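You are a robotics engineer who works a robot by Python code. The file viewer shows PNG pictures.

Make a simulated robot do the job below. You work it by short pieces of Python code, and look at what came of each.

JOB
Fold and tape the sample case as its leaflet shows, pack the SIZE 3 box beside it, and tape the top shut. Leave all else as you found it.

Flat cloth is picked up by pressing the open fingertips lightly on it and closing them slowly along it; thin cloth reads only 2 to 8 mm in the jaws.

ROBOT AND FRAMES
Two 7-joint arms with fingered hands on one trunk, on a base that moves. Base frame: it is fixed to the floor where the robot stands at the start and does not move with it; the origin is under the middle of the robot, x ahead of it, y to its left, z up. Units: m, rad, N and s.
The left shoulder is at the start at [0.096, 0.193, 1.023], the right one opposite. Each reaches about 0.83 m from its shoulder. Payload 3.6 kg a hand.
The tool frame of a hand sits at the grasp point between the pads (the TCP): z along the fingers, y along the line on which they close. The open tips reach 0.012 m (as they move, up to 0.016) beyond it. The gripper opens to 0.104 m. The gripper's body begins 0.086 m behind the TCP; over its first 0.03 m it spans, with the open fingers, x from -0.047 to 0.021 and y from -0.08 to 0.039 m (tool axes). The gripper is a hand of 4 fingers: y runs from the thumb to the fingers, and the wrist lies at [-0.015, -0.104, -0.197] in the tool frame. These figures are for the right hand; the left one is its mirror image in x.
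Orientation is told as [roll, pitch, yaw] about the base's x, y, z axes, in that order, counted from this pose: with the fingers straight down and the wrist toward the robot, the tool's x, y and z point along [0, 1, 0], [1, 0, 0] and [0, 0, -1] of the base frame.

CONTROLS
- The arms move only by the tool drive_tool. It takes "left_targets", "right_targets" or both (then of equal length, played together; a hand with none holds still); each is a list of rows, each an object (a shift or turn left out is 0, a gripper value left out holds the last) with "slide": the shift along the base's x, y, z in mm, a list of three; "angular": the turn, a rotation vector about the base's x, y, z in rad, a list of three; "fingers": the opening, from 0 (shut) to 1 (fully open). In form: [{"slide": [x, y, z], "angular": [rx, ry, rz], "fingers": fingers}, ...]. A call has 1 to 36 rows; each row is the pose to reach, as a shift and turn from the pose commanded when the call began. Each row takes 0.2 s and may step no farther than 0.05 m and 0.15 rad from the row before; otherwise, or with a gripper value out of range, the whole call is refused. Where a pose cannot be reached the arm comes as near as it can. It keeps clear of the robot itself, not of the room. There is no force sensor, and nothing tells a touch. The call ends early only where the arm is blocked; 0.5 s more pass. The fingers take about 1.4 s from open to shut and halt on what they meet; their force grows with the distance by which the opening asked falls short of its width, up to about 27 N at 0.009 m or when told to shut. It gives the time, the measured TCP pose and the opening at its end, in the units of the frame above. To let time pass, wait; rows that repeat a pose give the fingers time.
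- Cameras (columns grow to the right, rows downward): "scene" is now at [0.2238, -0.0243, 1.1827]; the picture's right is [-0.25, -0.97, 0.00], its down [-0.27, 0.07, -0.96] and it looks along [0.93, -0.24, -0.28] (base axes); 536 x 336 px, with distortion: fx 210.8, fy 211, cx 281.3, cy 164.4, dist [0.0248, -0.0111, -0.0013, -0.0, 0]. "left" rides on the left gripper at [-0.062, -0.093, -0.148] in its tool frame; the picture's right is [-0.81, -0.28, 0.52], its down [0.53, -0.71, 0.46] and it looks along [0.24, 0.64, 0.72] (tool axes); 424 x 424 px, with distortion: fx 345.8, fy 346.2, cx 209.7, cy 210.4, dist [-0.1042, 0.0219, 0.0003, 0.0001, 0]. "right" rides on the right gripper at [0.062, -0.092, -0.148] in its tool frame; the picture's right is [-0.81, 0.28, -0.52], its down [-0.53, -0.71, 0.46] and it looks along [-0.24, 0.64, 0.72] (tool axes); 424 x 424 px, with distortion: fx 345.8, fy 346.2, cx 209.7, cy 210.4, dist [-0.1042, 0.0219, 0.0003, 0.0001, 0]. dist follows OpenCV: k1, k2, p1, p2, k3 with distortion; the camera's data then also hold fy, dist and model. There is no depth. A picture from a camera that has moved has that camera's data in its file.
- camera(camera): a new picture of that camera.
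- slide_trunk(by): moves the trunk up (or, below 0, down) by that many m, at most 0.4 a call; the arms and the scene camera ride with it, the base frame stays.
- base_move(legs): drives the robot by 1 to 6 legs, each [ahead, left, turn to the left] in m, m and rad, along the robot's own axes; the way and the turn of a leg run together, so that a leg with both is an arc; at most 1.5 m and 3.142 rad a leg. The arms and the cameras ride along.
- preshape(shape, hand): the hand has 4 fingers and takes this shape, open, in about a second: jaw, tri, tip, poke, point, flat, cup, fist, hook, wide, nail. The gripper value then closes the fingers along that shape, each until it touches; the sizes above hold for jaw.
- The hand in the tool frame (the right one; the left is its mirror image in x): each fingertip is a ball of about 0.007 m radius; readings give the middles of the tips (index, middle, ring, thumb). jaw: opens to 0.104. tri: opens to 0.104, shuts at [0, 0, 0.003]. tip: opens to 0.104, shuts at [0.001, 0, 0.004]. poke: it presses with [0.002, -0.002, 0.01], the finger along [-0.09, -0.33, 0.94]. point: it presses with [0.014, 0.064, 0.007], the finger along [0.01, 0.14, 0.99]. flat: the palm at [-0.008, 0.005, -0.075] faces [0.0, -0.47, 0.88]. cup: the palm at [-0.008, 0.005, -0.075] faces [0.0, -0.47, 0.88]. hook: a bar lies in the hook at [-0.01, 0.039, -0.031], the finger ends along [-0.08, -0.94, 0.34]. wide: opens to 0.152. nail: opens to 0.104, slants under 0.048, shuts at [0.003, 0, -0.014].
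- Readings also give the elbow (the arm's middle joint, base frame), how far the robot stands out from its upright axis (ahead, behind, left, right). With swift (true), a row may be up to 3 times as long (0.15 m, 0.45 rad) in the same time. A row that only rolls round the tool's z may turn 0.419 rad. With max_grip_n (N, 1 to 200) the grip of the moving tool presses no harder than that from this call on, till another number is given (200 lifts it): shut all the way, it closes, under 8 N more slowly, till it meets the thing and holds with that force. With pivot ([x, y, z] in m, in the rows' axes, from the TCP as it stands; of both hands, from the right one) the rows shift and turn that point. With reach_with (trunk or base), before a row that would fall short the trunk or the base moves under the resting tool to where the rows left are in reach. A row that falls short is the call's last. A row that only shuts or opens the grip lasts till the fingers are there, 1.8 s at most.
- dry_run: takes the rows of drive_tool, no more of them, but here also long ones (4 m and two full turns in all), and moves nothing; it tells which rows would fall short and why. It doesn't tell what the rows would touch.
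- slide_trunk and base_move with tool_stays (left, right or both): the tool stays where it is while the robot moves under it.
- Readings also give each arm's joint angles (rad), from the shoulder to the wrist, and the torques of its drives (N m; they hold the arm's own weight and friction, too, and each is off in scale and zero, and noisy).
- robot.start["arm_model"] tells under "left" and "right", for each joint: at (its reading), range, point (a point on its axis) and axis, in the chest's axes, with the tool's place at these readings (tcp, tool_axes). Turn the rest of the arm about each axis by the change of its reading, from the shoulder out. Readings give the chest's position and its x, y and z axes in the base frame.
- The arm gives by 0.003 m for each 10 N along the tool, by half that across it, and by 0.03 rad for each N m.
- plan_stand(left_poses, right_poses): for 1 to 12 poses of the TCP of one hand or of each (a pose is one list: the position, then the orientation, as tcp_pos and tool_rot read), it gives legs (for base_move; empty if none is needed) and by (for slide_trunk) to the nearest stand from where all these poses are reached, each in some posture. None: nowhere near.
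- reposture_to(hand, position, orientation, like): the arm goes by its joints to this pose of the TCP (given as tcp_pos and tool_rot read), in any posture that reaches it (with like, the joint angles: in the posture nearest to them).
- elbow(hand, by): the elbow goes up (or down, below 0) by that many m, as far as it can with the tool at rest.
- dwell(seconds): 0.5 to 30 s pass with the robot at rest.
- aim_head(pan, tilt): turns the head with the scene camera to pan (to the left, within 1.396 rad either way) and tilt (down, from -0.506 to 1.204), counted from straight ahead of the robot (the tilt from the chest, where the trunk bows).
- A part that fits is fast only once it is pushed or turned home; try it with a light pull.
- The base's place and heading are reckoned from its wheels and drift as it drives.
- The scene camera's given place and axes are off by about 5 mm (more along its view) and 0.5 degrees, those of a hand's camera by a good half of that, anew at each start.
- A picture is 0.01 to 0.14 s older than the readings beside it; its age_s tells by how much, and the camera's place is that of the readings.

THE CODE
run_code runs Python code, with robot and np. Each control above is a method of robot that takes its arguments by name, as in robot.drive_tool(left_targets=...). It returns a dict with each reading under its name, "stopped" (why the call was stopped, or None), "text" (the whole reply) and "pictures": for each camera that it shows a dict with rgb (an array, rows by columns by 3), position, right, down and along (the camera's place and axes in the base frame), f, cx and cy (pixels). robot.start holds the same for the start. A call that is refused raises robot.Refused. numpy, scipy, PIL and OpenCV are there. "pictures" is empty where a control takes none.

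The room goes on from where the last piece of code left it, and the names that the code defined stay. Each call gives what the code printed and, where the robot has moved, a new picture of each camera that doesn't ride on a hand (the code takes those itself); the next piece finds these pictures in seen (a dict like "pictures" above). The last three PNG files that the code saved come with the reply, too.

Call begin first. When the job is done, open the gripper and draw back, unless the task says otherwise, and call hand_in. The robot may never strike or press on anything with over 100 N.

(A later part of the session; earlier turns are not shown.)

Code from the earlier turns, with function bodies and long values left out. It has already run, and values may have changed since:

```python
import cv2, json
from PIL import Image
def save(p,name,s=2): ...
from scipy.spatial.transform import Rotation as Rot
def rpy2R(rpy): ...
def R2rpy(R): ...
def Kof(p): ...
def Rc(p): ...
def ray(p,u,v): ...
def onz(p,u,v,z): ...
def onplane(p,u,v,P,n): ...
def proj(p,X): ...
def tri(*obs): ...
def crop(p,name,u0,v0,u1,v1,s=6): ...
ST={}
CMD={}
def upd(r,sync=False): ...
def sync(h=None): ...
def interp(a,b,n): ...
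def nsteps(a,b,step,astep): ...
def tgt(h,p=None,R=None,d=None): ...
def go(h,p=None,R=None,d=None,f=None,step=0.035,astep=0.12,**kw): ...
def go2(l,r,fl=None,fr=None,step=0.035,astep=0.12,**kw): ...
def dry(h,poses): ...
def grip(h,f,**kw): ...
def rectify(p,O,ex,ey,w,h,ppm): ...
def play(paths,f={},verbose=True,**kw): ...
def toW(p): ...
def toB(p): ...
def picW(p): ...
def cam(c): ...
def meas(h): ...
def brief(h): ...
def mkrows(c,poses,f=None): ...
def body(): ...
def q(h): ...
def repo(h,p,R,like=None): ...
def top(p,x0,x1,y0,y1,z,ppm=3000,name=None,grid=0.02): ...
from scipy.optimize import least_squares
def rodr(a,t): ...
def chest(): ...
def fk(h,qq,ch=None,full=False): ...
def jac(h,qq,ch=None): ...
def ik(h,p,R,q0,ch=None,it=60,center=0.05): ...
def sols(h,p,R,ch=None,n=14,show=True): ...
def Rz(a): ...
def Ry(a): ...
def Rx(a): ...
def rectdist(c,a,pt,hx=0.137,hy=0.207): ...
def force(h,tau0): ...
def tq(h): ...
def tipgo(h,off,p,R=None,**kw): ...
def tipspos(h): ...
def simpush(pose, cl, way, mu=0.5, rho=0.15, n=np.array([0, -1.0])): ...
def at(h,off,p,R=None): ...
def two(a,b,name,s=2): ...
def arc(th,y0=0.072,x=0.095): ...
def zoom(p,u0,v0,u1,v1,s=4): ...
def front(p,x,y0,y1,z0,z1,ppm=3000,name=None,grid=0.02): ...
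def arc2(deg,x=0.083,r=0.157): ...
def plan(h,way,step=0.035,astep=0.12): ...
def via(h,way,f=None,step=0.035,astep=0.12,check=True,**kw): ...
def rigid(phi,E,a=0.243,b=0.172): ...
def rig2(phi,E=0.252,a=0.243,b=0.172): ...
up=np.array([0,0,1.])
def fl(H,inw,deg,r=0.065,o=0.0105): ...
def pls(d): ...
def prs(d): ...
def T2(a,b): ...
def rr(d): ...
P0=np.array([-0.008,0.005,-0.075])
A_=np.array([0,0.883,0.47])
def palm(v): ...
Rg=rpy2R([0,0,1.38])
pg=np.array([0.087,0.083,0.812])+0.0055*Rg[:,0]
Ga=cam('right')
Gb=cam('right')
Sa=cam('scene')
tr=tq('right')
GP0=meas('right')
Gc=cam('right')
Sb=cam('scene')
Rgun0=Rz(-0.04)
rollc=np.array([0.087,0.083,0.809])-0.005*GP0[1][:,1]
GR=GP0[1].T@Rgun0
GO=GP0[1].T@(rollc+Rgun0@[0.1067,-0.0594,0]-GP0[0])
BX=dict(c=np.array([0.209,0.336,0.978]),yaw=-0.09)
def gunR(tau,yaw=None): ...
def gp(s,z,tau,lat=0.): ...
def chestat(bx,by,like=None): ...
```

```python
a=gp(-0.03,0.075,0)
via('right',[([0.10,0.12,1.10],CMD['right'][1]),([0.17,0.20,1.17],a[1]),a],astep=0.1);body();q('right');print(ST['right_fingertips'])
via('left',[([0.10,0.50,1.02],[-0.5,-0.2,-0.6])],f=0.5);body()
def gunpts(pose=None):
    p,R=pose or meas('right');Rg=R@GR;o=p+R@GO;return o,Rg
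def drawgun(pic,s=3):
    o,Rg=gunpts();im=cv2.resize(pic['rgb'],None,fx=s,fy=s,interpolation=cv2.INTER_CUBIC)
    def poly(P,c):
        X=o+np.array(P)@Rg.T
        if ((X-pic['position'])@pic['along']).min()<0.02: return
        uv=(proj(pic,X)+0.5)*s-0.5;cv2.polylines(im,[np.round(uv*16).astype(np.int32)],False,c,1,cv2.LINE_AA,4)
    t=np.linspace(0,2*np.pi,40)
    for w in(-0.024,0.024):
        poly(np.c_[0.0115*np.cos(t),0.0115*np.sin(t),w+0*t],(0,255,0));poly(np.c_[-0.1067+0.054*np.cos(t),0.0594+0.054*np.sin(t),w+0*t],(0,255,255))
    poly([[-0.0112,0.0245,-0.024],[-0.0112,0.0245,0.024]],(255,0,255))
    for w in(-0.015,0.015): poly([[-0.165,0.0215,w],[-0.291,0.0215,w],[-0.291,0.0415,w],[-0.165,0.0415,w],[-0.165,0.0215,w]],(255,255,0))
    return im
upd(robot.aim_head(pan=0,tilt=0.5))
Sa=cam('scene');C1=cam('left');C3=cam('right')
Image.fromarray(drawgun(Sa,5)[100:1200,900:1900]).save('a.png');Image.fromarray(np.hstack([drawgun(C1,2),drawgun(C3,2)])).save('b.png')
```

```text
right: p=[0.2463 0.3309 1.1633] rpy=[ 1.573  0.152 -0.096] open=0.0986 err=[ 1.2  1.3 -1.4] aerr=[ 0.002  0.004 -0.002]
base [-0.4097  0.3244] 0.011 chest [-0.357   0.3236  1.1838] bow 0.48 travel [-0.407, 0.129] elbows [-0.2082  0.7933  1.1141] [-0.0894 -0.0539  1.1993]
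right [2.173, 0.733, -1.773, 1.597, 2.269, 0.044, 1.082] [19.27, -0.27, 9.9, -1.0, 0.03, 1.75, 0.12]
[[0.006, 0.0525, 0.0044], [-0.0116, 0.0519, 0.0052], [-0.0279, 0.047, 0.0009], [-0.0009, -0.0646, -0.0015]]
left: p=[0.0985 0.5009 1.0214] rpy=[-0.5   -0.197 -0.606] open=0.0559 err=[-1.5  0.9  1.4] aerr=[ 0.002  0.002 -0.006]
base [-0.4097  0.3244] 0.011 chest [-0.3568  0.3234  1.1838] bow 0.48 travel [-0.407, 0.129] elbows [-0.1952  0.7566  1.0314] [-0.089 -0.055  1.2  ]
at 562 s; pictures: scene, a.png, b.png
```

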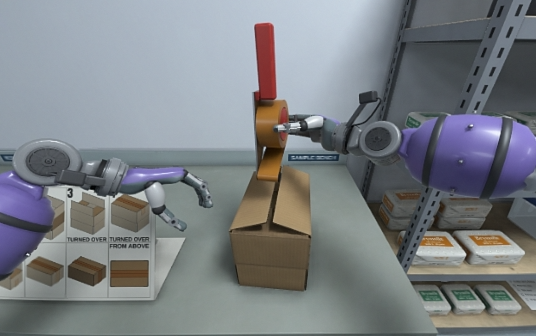

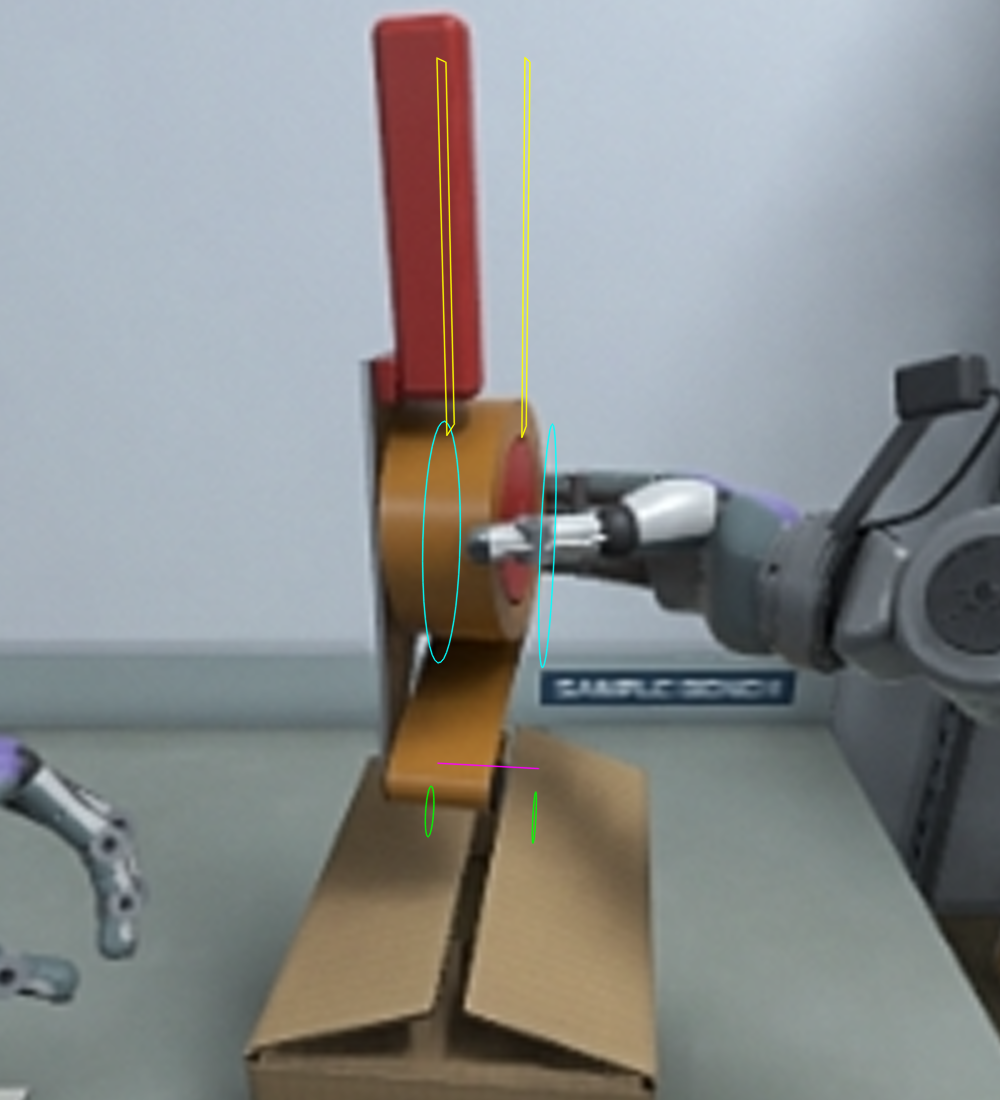

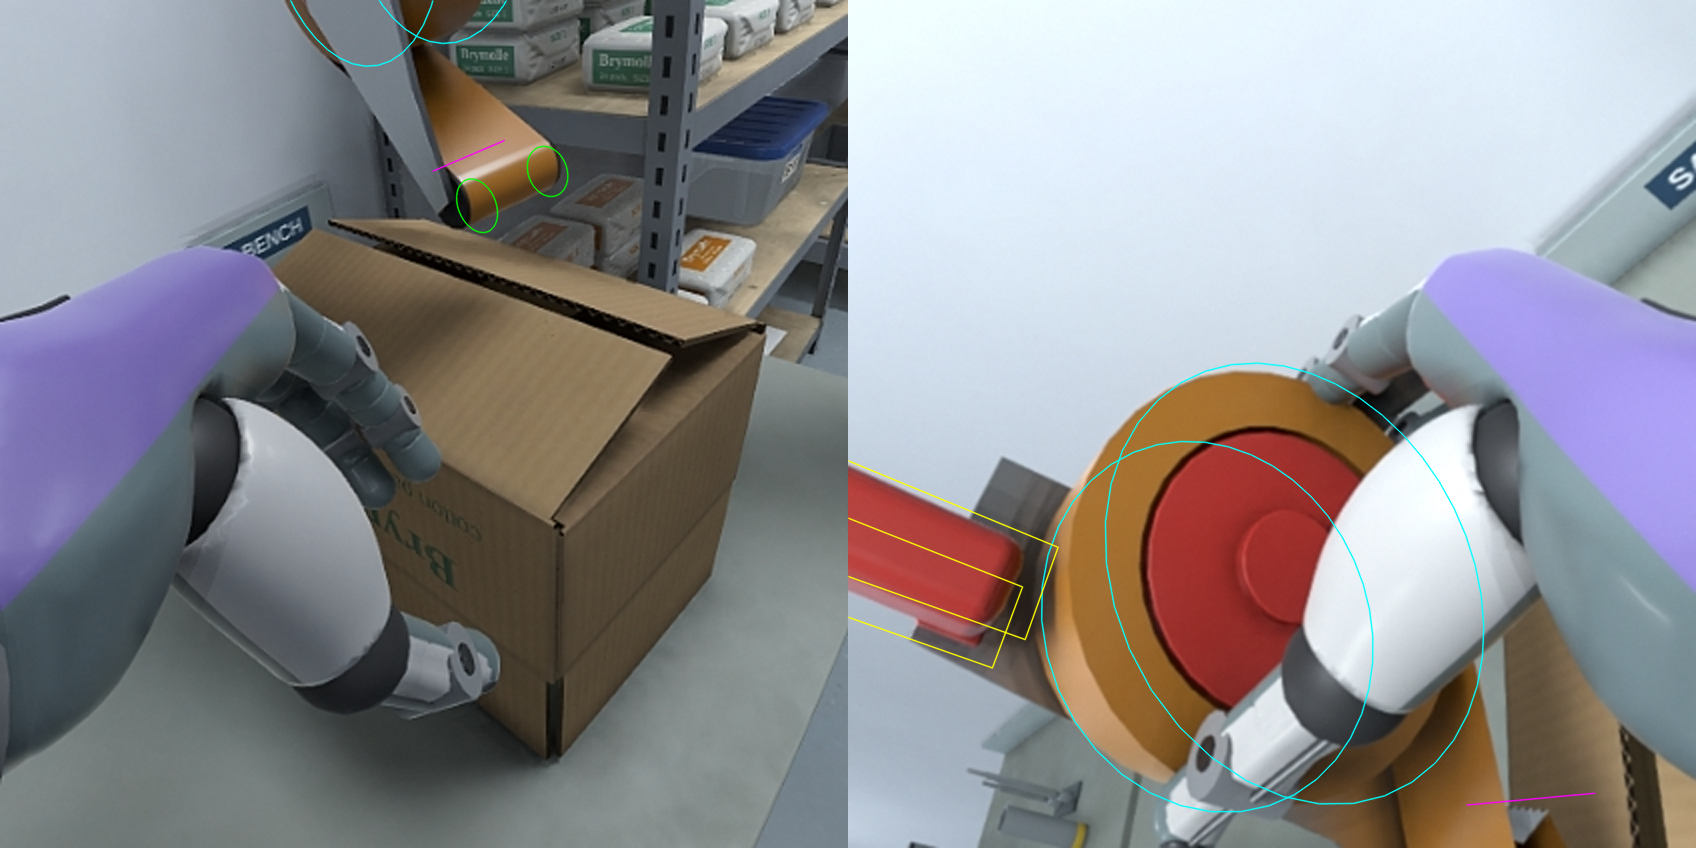

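```python
def shift(a,b,box):
    u0,v0,u1,v1=box;A=cv2.cvtColor(a['rgb'],cv2.COLOR_RGB2GRAY).astype(np.float32);B=cv2.cvtColor(b['rgb'],cv2.COLOR_RGB2GRAY).astype(np.float32)
    s=4;T=cv2.resize(A[v0:v1,u0:u1],None,fx=s,fy=s,interpolation=cv2.INTER_CUBIC);I=cv2.resize(B[v0-20:v1+20,u0-20:u1+20],None,fx=s,fy=s,interpolation=cv2.INTER_CUBIC)
    m=cv2.matchTemplate(I,T,cv2.TM_CCOEFF_NORMED);_,mx,_,loc=cv2.minMaxLoc(m);return np.array(loc)/s-20,round(mx,3)
upd(robot.dwell(seconds=3));C4=cam('right');print(shift(C3,C4,(135,205,225,330)),ST['right_fingertips'])
upd(robot.dwell(seconds=6));C4=cam('right');print(shift(C3,C4,(135,205,225,330)),ST['right_fingertips'])
```

```text
(array([-0.25,  0.  ]), 0.998) [[0.0049, 0.0525, 0.0044], [-0.0116, 0.0519, 0.0052], [-0.0285, 0.0459, 0.001], [-0.0001, -0.0653, -0.0016]]
(array([-0.25,  0.  ]), 0.998) [[0.0049, 0.0525, 0.0044], [-0.0116, 0.0519, 0.0052], [-0.0285, 0.0459, 0.001], [-0.0001, -0.0653, -0.0016]]
at 571 s; pictures: scene
```

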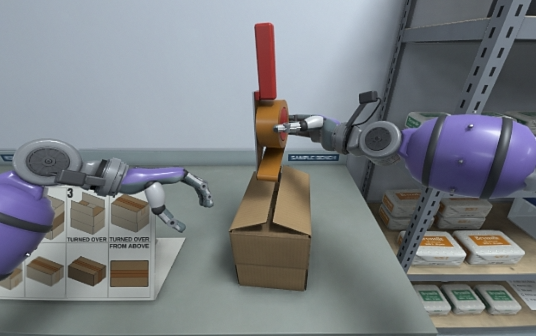

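```python
via('left',[([0.14,0.45,1.11],[-0.5,-0.35,-0.9])],f=0.5);La=cam('left')
via('left',[([0.10,0.37,1.10],[-0.2,-0.45,-0.3])],f=0.5);Lb=cam('left');body()
Image.fromarray(np.hstack([drawgun(La,2),drawgun(Lb,2)])).save('b.png')
Image.fromarray(drawgun(C4,3)).save('a.png')
```

```text
left: p=[0.1395 0.4512 1.1099] rpy=[-0.5   -0.346 -0.905] open=0.0505 err=[-0.5  1.2 -0.1] aerr=[ 0.003  0.002 -0.005]
left: p=[0.099  0.3694 1.1   ] rpy=[-0.198 -0.452 -0.301] open=0.0505 err=[-1.  -0.6  0. ] aerr=[ 0.001 -0.002 -0.   ]
base [-0.4097  0.3243] 0.011 chest [-0.3571  0.3233  1.1838] bow 0.48 travel [-0.407, 0.129] elbows [-0.117   0.6917  1.0468] [-0.089 -0.055  1.2  ]
at 574 s; pictures: scene, b.png, a.png
```

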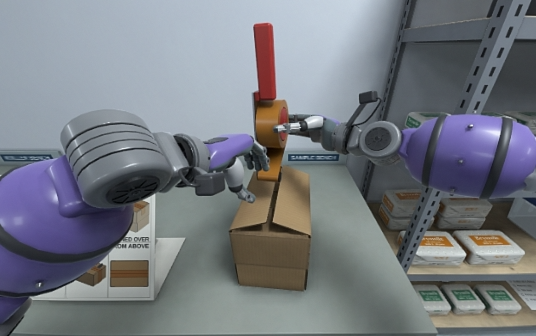

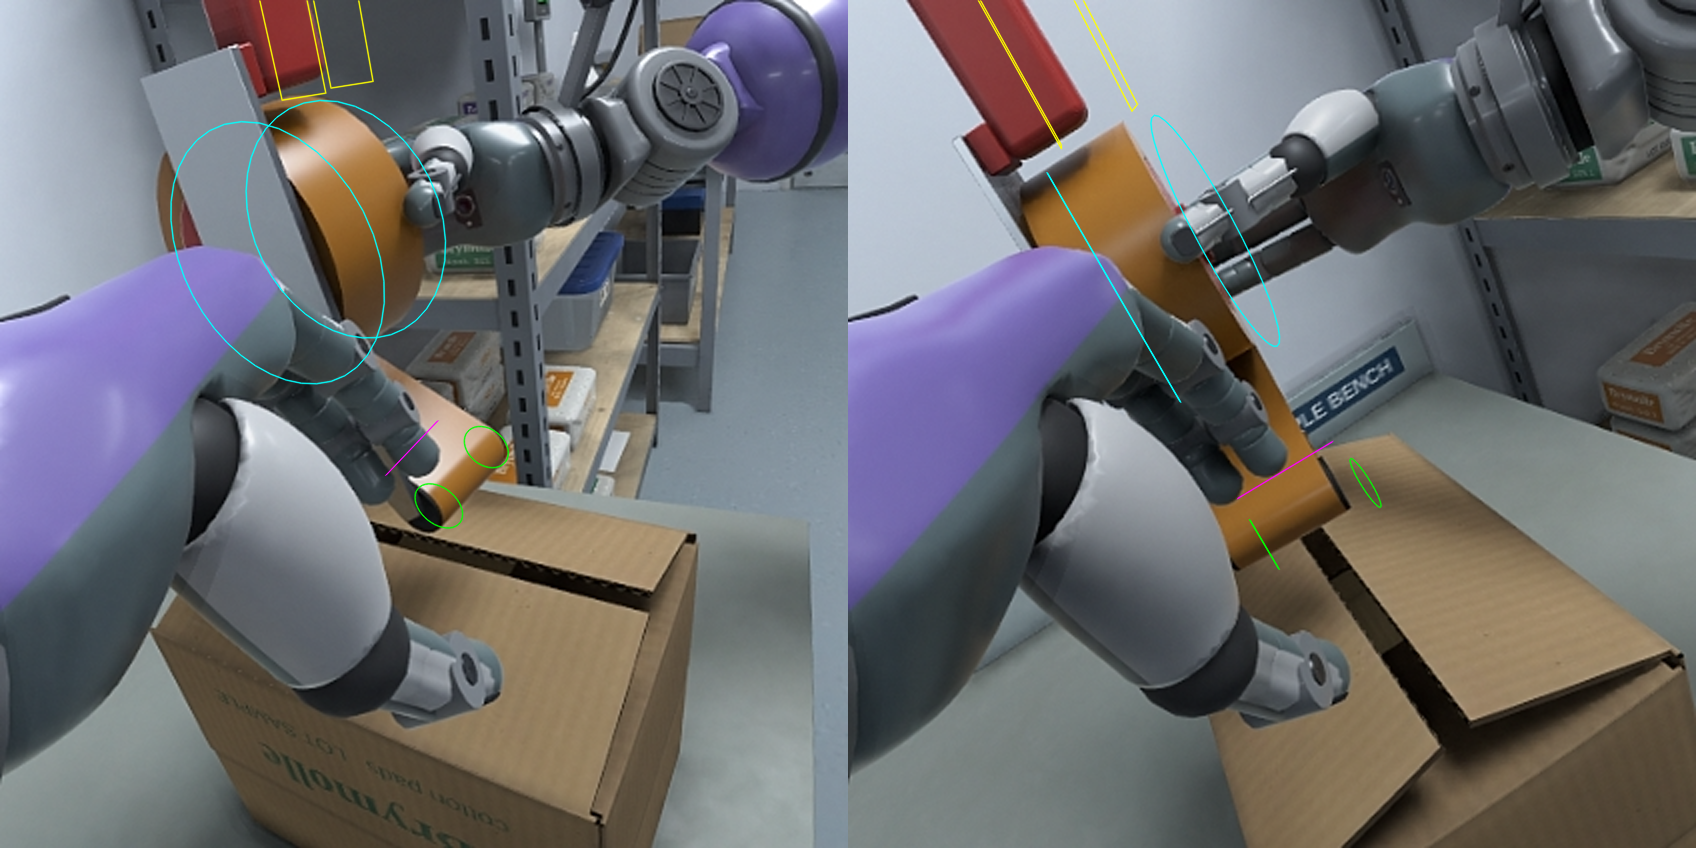

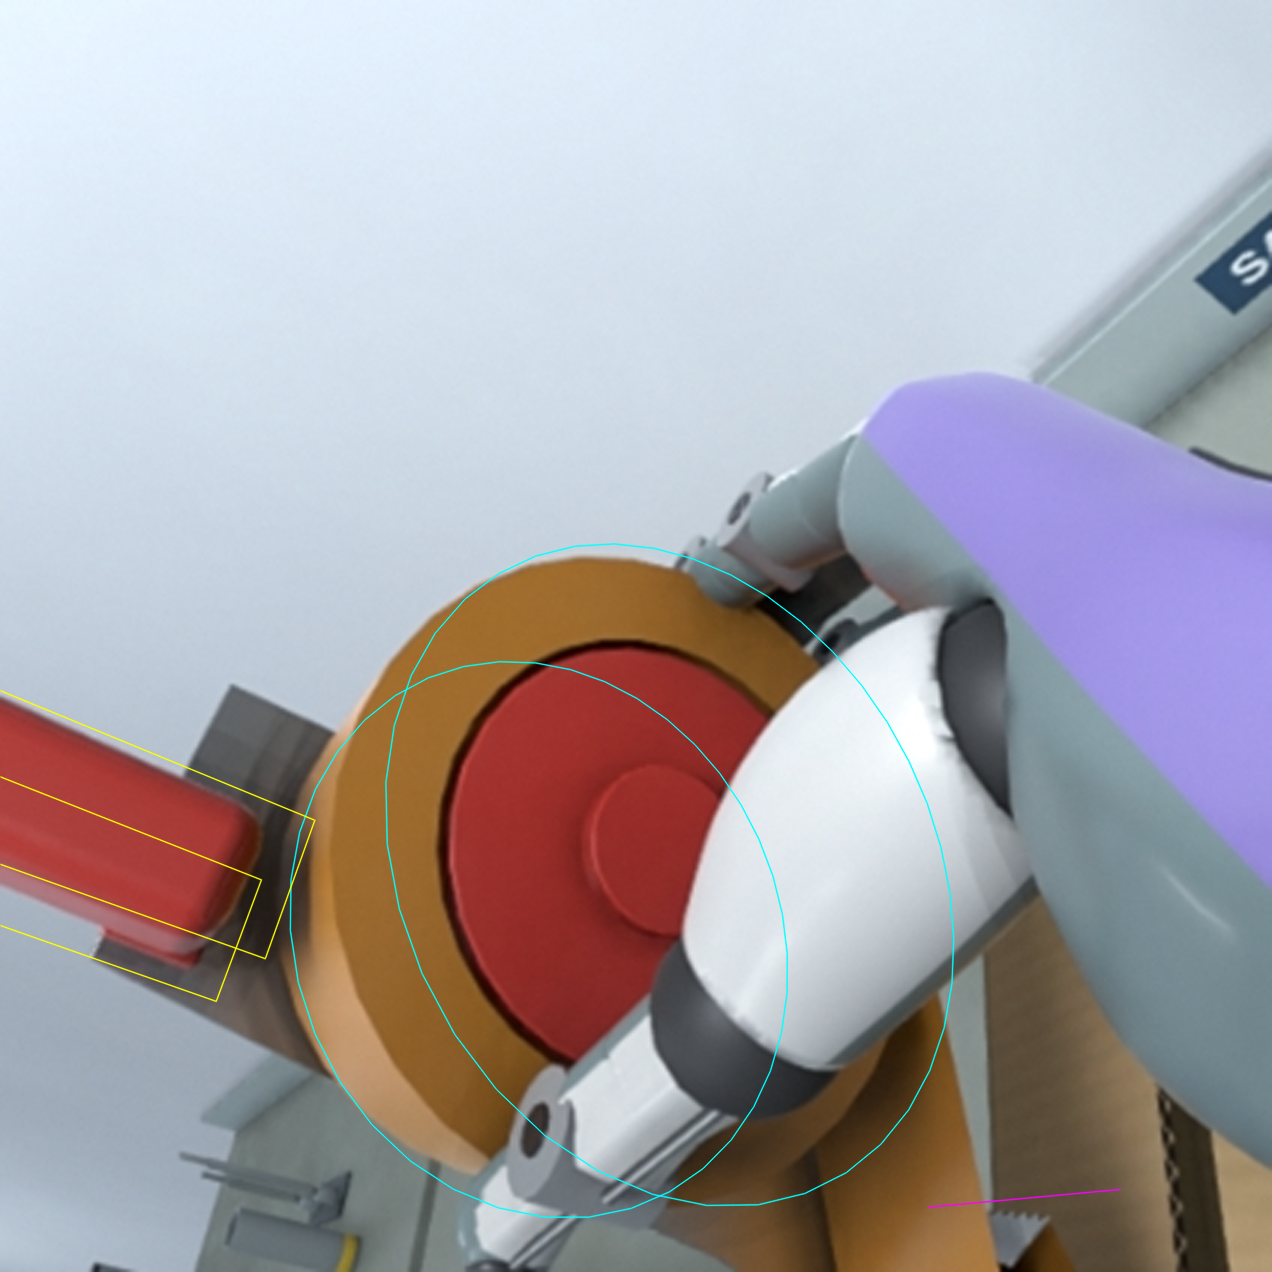

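```python
obs=[(C4,232/3,685/3,'P1'),(La,141/2,77/2,'P1o'),(C4,93/3,957/3,'P2'),(La,243/2,45/2,'P2'),(Lb,(960-848)/2,137/2,'P2'),(Lb,(1334-848)/2,483/2,'P3'),(C1,542/2,169/2,'P3'),(La,424/2,508/2,'P4'),(C1,452/2,203/2,'P4'),(C4,1049/3,1219/3,'P5')]
ring=[(443,835),(478,725),(540,663),(625,642),(710,668),(470,960),(540,1045)]
edge=[(590,558),(480,587),(375,690),(332,850),(350,990),(410,1095)]
FP=dict(P1=[-0.181,0.0716,-0.026],P1o=[-0.181,0.0716,-0.029],P2=[-0.181,0.018,-0.026],P3=[0,0,0.026],P4=[0,0,-0.026],P5=[-0.0112,0.0245,0.025])
o0,Rg0=gunpts()
def res(x):
    o=o0+x[:3];Rg=Rot.from_rotvec(x[3:6]).as_matrix()@Rg0;out=[]
    for pic,u,v,k in obs:
        P=np.array(FP[k])+(np.array([x[6],x[7] if k!='P2' else x[8],0]) if k[:2] in('P1','P2') else 0)
        out+=list(proj(pic,o+Rg@P)[0]-[u-0.33,v-0.33])
    c=o+Rg@[-0.1067,0.0594,0.024]
    for pts,r in((ring,0.0375+x[9]),(edge,0.0535)):
        for u,v in pts: out.append((np.linalg.norm(onplane(C4,u/3-0.33,v/3-0.33,c,Rg[:,2])-c)-r)*1500)
    return np.r_[out,x[6:]*500]
s=least_squares(res,np.zeros(10));print(s.x,s.fun.round(1))
p,R=meas('right');GO=R.T@(o0+s.x[:3]-p);GR=R.T@Rot.from_rotvec(s.x[3:6]).as_matrix()@Rg0;print(GO,GR);GREF=C4
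Image.fromarray(np.hstack([drawgun(La,1.4),drawgun(Lb,1.4),drawgun(C4,1.4)])).save('b.png')
```

```text
[-0.0024  0.0137  0.0068 -0.0308  0.0587 -0.1145  0.0016  0.0022  0.0009
 -0.001 ] [-0.4  0.3  0.3  1.8 -1.  -0.2 -0.2  0.5  0.6 -1.5  2.7  2.9  0.2 -2.6
 -2.   4.4 -0.3  0.8  1.4  1.2 -0.6 -1.4 -0.5  0.5  0.9  0.3  0.6 -0.5
 -1.8 -2.  -1.2  0.9  1.4  0.8  1.1  0.4 -0.5]
[-0.1142 -0.0541  0.0162] [[-0.9953  0.0937  0.0226]
 [ 0.0905  0.9894 -0.1139]
 [-0.033  -0.1113 -0.9932]]
at 574 s; pictures: b.png
```

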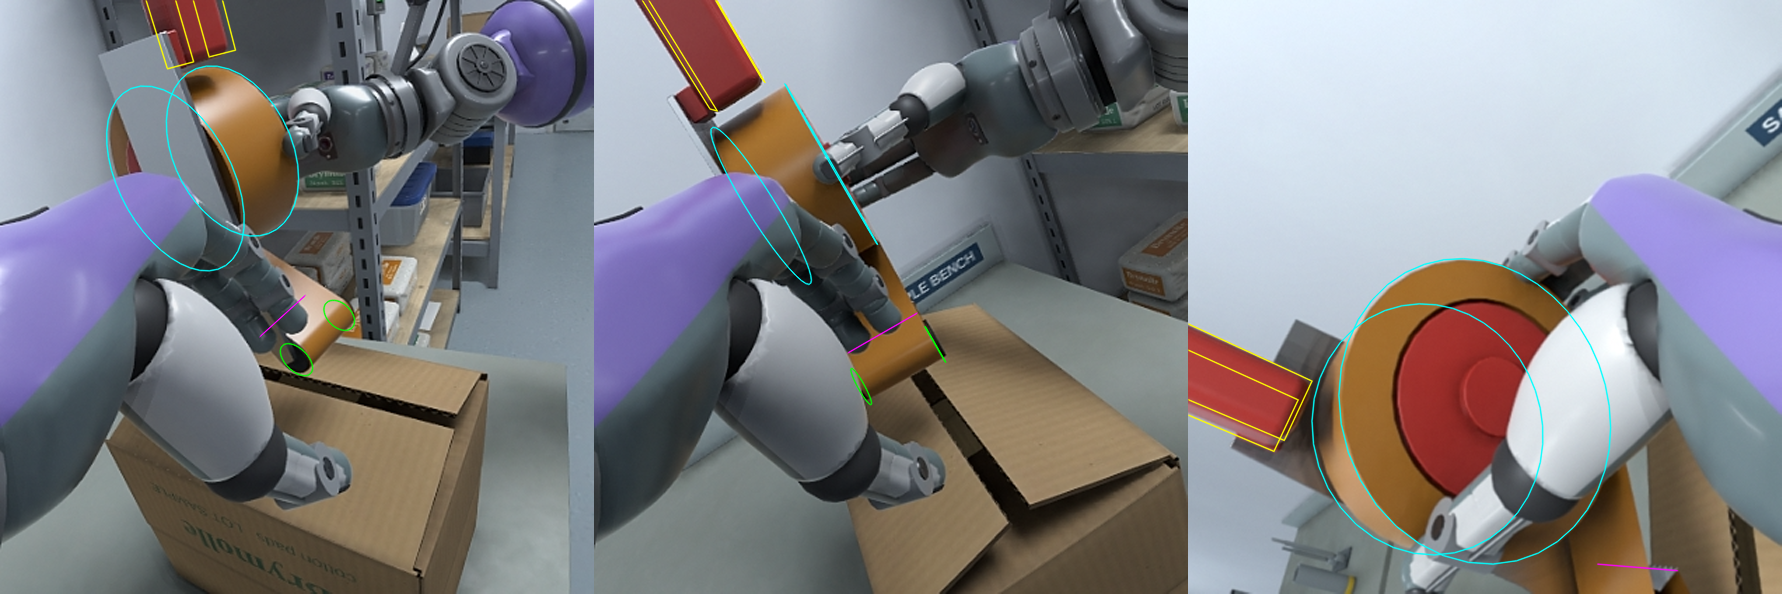

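```python
def gflat(c,ang,z):  # pose of the tool for the gun lying flat with its roll centre at c
    Rg=Rz(ang);R=Rg@GR.T;o=np.array([c[0],c[1],z])+Rg@[0.1067,-0.0594,0];return o-R@GO,R
via('left',[([0.03,0.48,1.08],[-0.2,-0.3,-0.3])])
a=gflat([0.10,0.11],0,0.815)
via('right',[([0.17,0.20,1.17],CMD['right'][1]),([0.10,0.12,1.10],a[1]),(a[0]+[0,0,0.03],a[1]),a],astep=0.1);q('right');print(ST['right_fingertips'])
C4=cam('right');print(shift(GREF,C4,(135,205,225,330)))
Image.fromarray(drawgun(C4,2)).save('b.png');upd(robot.aim_head(pan=-0.2,tilt=0.85))
```

```text
left: p=[0.0295 0.4807 1.08  ] rpy=[-0.204 -0.306 -0.301] open=0.0505 err=[-0.5  0.7  0. ] aerr=[-0.005 -0.005 -0.002]
right: p=[0.0989 0.1132 0.8431] rpy=[0.014 0.125 1.471] open=0.0282 err=[ 0.4 -3.5 15.6] aerr=[-0.012 -0.008 -0.008]
right [1.578, 0.918, -1.267, 1.515, 1.737, -1.178, -1.002] [1.68, -1.31, -1.18, 0.95, -0.25, 1.06, -0.21]
[[0.0055, 0.003, -0.0022], [-0.0103, 0.006, 0.0001], [-0.0269, 0.0376, 0.0003], [0.0013, -0.0233, 0.0019]]
(array([-20.,  20.]), 0.765)
at 584 s; pictures: scene, b.png
```

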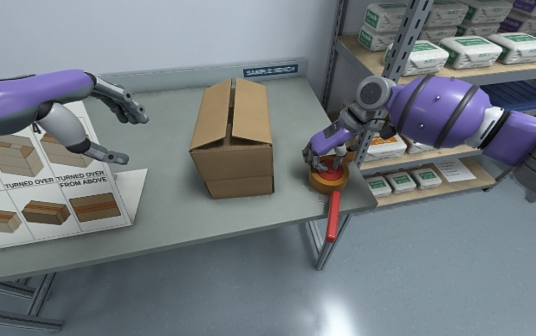

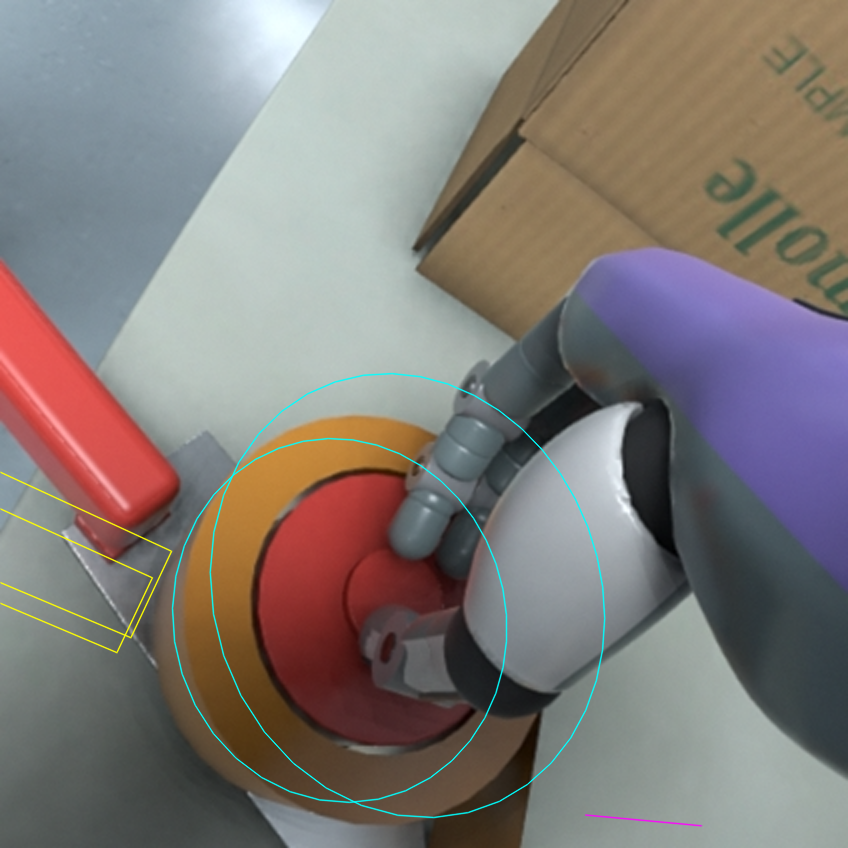

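```python
sync('right');go('right',d=[-0.03,-0.03,0.11],step=0.03)
upd(robot.preshape(shape='jaw',hand='right'))
Ga=cam('right');Sa=cam('scene');save(Sa,'b.png',3)
Image.fromarray(np.hstack([top(Ga,-0.14,0.24,-0.03,0.23,0.833,2500),top(Sa,-0.14,0.24,-0.03,0.23,0.833,2500)])).save('a.png')
```

```text
right: p=[0.0693 0.0861 0.9398] rpy=[0.021 0.114 1.48 ] open=0.0 err=[  0.5   2.5 -13.2] aerr=[0.013 0.009 0.005]
at 586 s; pictures: scene, b.png, a.png
```

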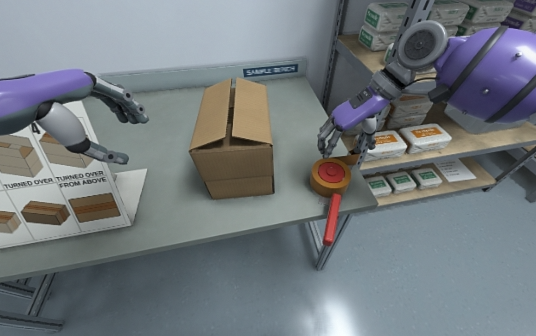

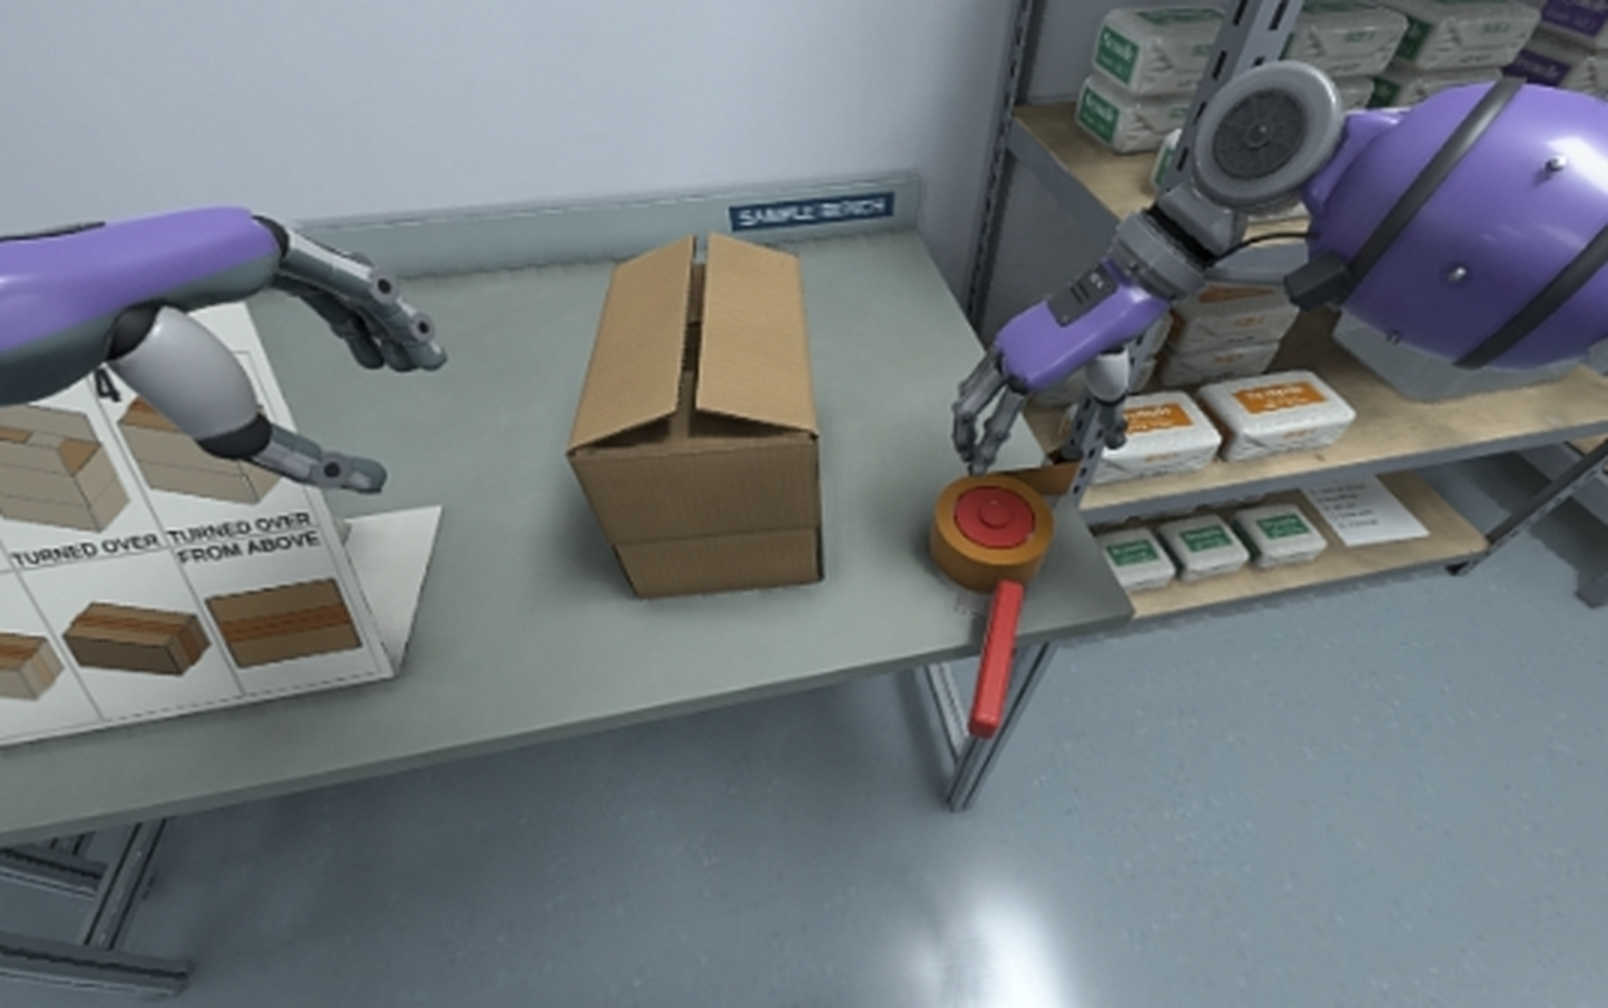

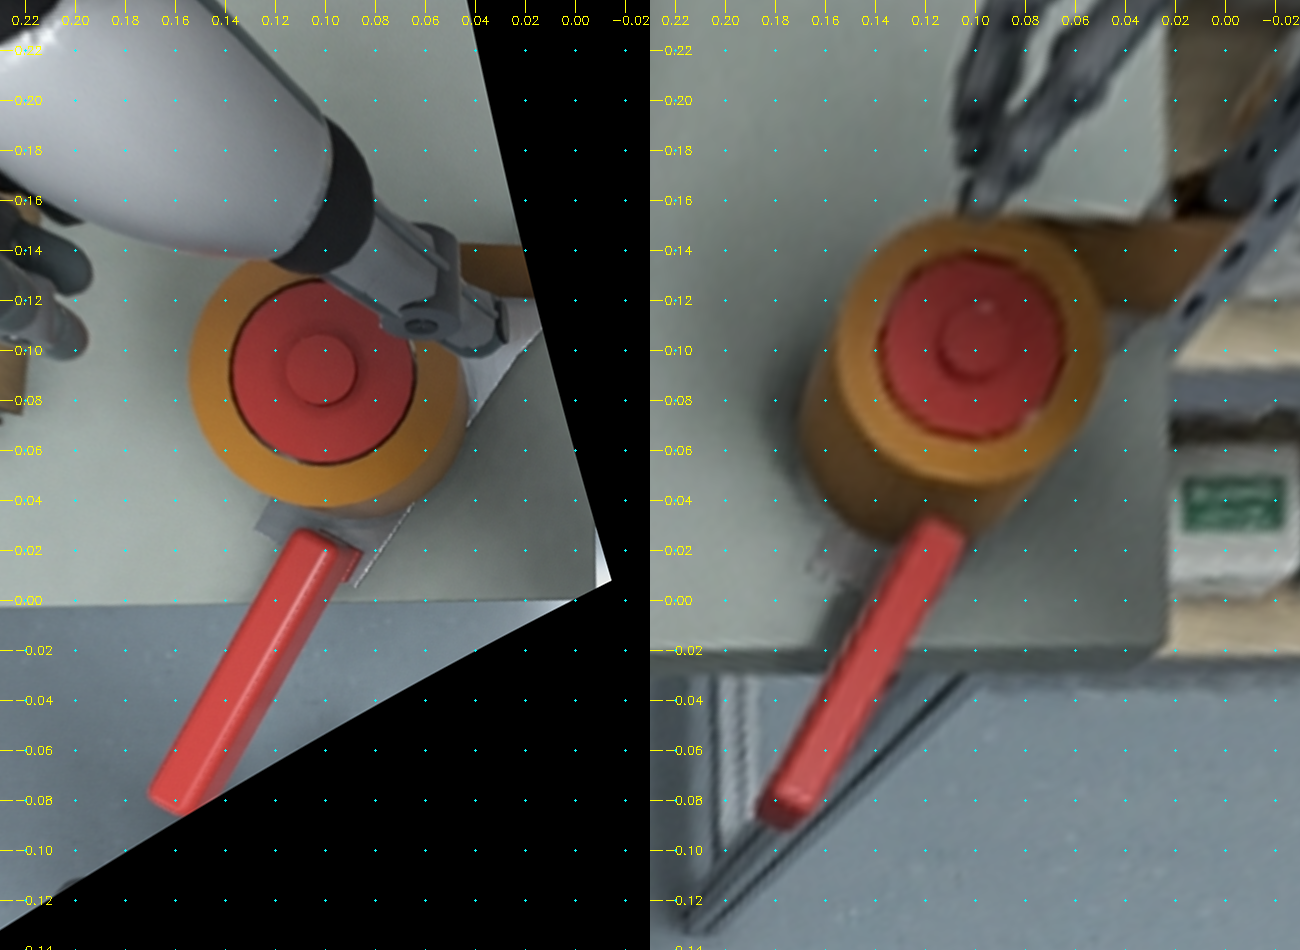

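```python
sync('right')
Rg=rpy2R([0,0,1.571-0.49]);pg=np.array([-0.012,0.1225,0.809])
via('right',[(pg+[0,0,0.06],Rg)],f=0.45)
go('right',p=pg,step=0.012);grip('right',0,max_grip_n=15);upd(robot.dwell(seconds=1));print(ST['right_fingertips'])
via('right',[([-0.005,0.12,0.81],[0,0,1.35]),([-0.028,0.115,0.81],[0,0,1.57])],step=0.008,astep=0.04)
grip('right',0.5);go('right',d=[0,0,0.09])
Ga=cam('right');top(Ga,-0.14,0.24,-0.03,0.23,0.823,2500,'a.png')
via('right',[([-0.04,0.10,0.98],[0,-0.49,1.57])])
upd(robot.preshape(shape='flat',hand='right'));print('flat',palm(ST['right_fingertips']).tolist());t1=ST['t']
r=upd(robot.preshape(shape='fist',hand='right'));print('fist',ST['t']-t1,palm(ST['right_fingertips']).tolist(),ST['right_opening']);Fa=cam('right');Sa=cam('scene')
grip('right',0,max_grip_n=200);print(palm(ST['right_fingertips']).tolist(),ST['right_opening']);Fb=cam('right')
Image.fromarray(np.hstack([cv2.resize(Fa['rgb'],(600,600)),cv2.resize(Fb['rgb'],(600,600)),zoom(Sa,290,110,440,260,4)])).save('b.png')
```

```text
right: p=[-0.0136  0.123   0.8668] rpy=[0.003 0.    1.081] open=0.0473 err=[-1.6  0.5 -2.2] aerr=[ 0.001  0.003 -0.   ]
right: p=[-0.0134  0.1238  0.8055] rpy=[0.004 0.001 1.082] open=0.0467 err=[-1.4  1.3 -3.5] aerr=[0.001 0.004 0.001]
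right: p=[-0.0133  0.1233  0.8052] rpy=[0.004 0.    1.086] open=0.018 err=[-1.3  0.8 -3.8] aerr=[0.002 0.004 0.005]
[[0.0059, 0.015, 0.0044], [-0.0114, 0.015, 0.0041], [-0.0274, 0.0148, 0.0001], [0.0017, -0.0168, 0.0034]]
right: p=[-0.0274  0.1148  0.8085] rpy=[ 0.001 -0.006  1.569] open=0.0168 err=[ 0.6 -0.2 -1.5] aerr=[ 0.006  0.001 -0.001]
right: p=[-0.0288  0.1148  0.8082] rpy=[ 0.001 -0.006  1.569] open=0.0512 err=[-0.8 -0.2 -1.8] aerr=[ 0.006  0.001 -0.001]
right: p=[-0.0283  0.115   0.898 ] rpy=[ 0.    -0.006  1.569] open=0.0512 err=[-0.3  0.  -2. ] aerr=[ 0.006 -0.    -0.001]
right: p=[-0.041   0.1013  0.9756] rpy=[ 0.001 -0.493  1.568] open=0.0511 err=[-1.   1.3 -4.4] aerr=[ 0.003  0.001 -0.002]
flat [[0.012, 0.103, 0.0057], [-0.0107, 0.1155, 0.005], [-0.0323, 0.1021, 0.0108], [0.0444, 0.0569, 0.0018]]
fist 0.900000000000091 [[0.006, -0.0005, 0.0209], [-0.0102, -0.0006, 0.0274], [-0.0244, -0.005, 0.0221], [0.0208, 0.0389, 0.0425]] 0.0
right: p=[-0.0411  0.1012  0.9756] rpy=[ 0.001 -0.493  1.568] open=0.0 err=[-1.1  1.2 -4.4] aerr=[ 0.003  0.001 -0.002]
[[0.0063, -0.0012, 0.0205], [-0.0095, -0.0022, 0.0209], [-0.0247, -0.0073, 0.017], [0.0197, 0.0381, 0.0436]] 0.0
at 602 s; pictures: scene, a.png, b.png
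```

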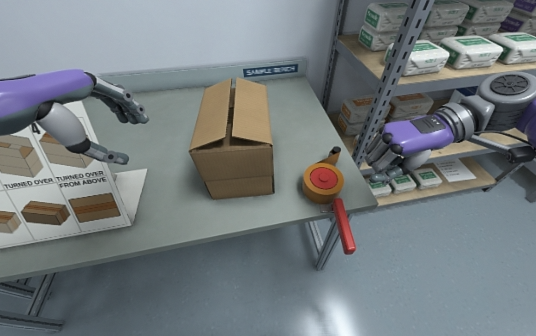

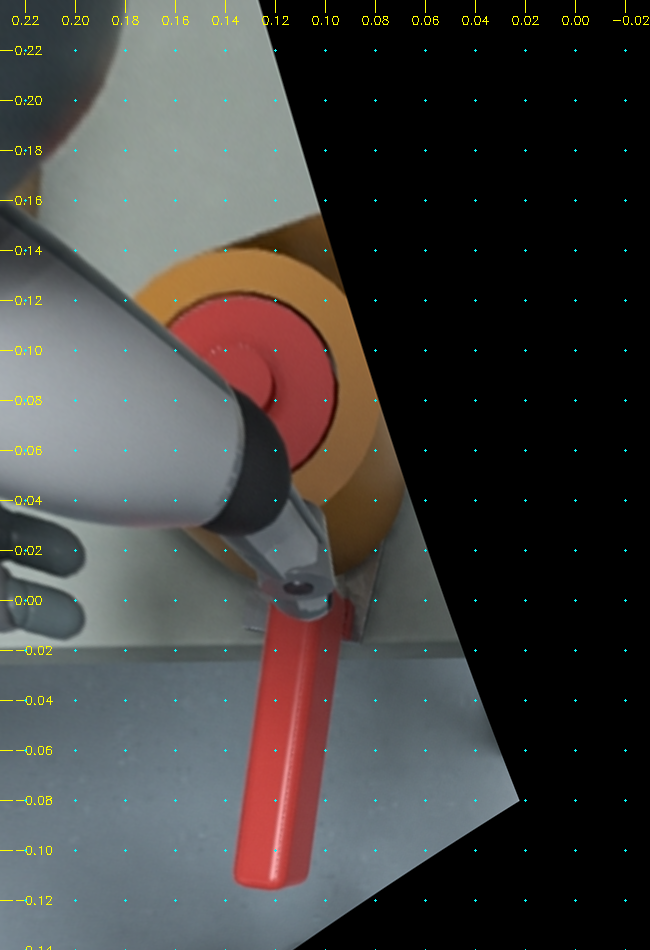

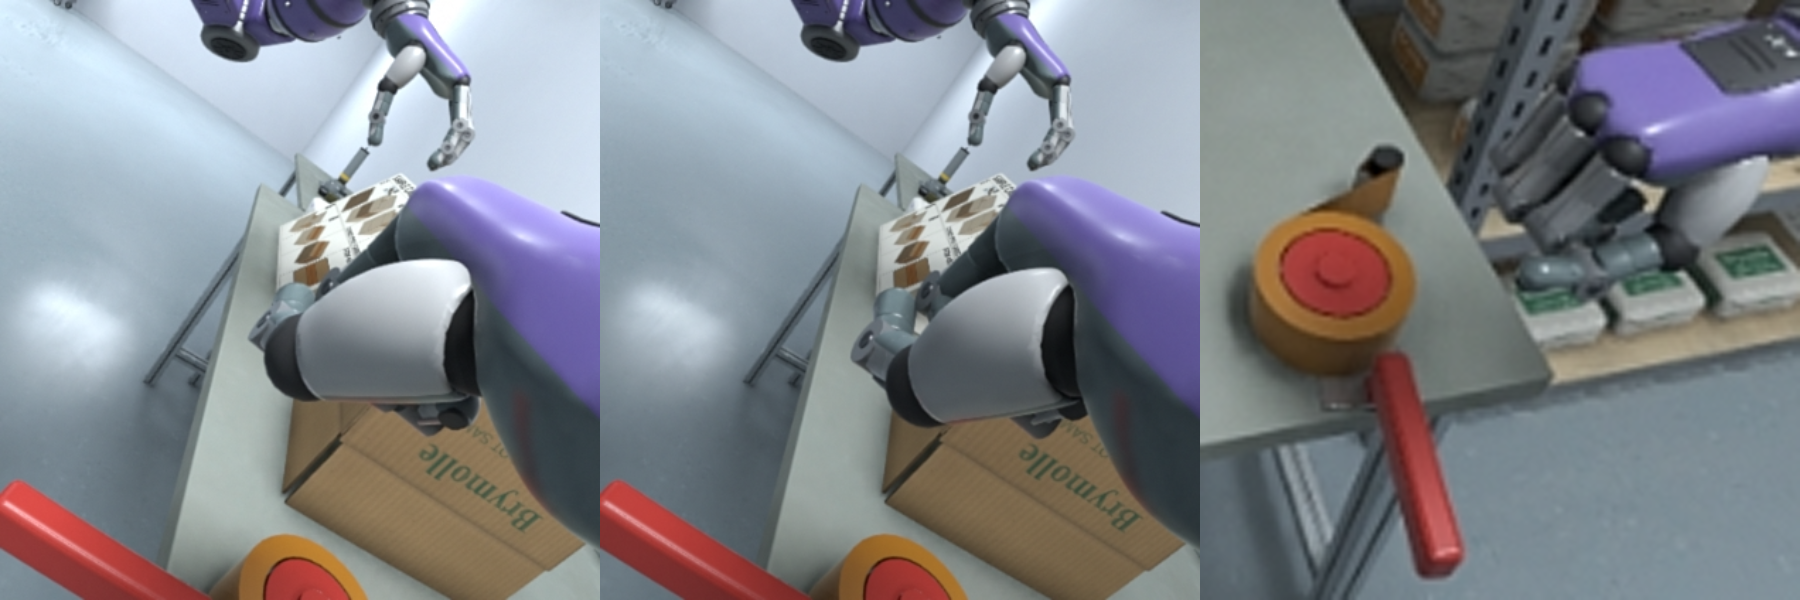

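```python
upd(robot.preshape(shape='wide',hand='right'));sync('right');print(palm(ST['right_fingertips']).tolist())
Rh=rpy2R([0,-0.49,1.458]);HP=P0+np.array([0.008,0,0])+0.012*A_
hp=np.array([-0.049,0.1185,0])
tipgo('right',HP,hp+[0,0,0.96],Rh);tipgo('right',HP,hp+[0,0,0.86],step=0.02);tr=tq('right');ims=[cam('right')['rgb']];S_=[cam('scene')]
for z in[0.842,0.834,0.828]:
    tipgo('right',HP,hp+[0,0,z],step=0.01);print(force('right',tr));ims.append(cam('right')['rgb']);S_.append(cam('scene'))
Image.fromarray(np.vstack([np.hstack(ims),np.hstack([zoom(s_,290,140,396,270,4) for s_ in S_])])).save('a.png')
```

```text
[[0.0057, 0.0943, 0.0206], [-0.0116, 0.0933, 0.0227], [-0.0274, 0.09, 0.0222], [0.0016, -0.0446, 0.0961]]
right: p=[-0.0472  0.1374  0.8906] rpy=[ 0.003 -0.488  1.459] open=0.1516 err=[-0.3  0.1 -0.9] aerr=[-0.002  0.003  0.002]
right: p=[-0.0457  0.1372  0.7938] rpy=[ 0.002 -0.491  1.462] open=0.1516 err=[ 1.1 -0.1  2.3] aerr=[0.001 0.002 0.005]
right: p=[-0.0474  0.1374  0.7759] rpy=[ 0.004 -0.489  1.457] open=0.1516 err=[-0.5  0.2  2.4] aerr=[-0.001  0.004  0.001]
[ 0.0104  0.0477 -0.2385]
right: p=[-0.0471  0.1376  0.7666] rpy=[ 0.004 -0.489  1.456] open=0.1516 err=[-0.2  0.3  1.1] aerr=[-0.001  0.004 -0.   ]
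[ 0.3198  0.1202 -0.7306]
right: p=[-0.045   0.1367  0.7604] rpy=[ 0.003 -0.489  1.457] open=0.1516 err=[ 1.9 -0.5  0.9] aerr=[-0.001  0.003  0.   ]
[ 0.2273  0.062  -0.895 ]
at 609 s; pictures: scene, a.png
```

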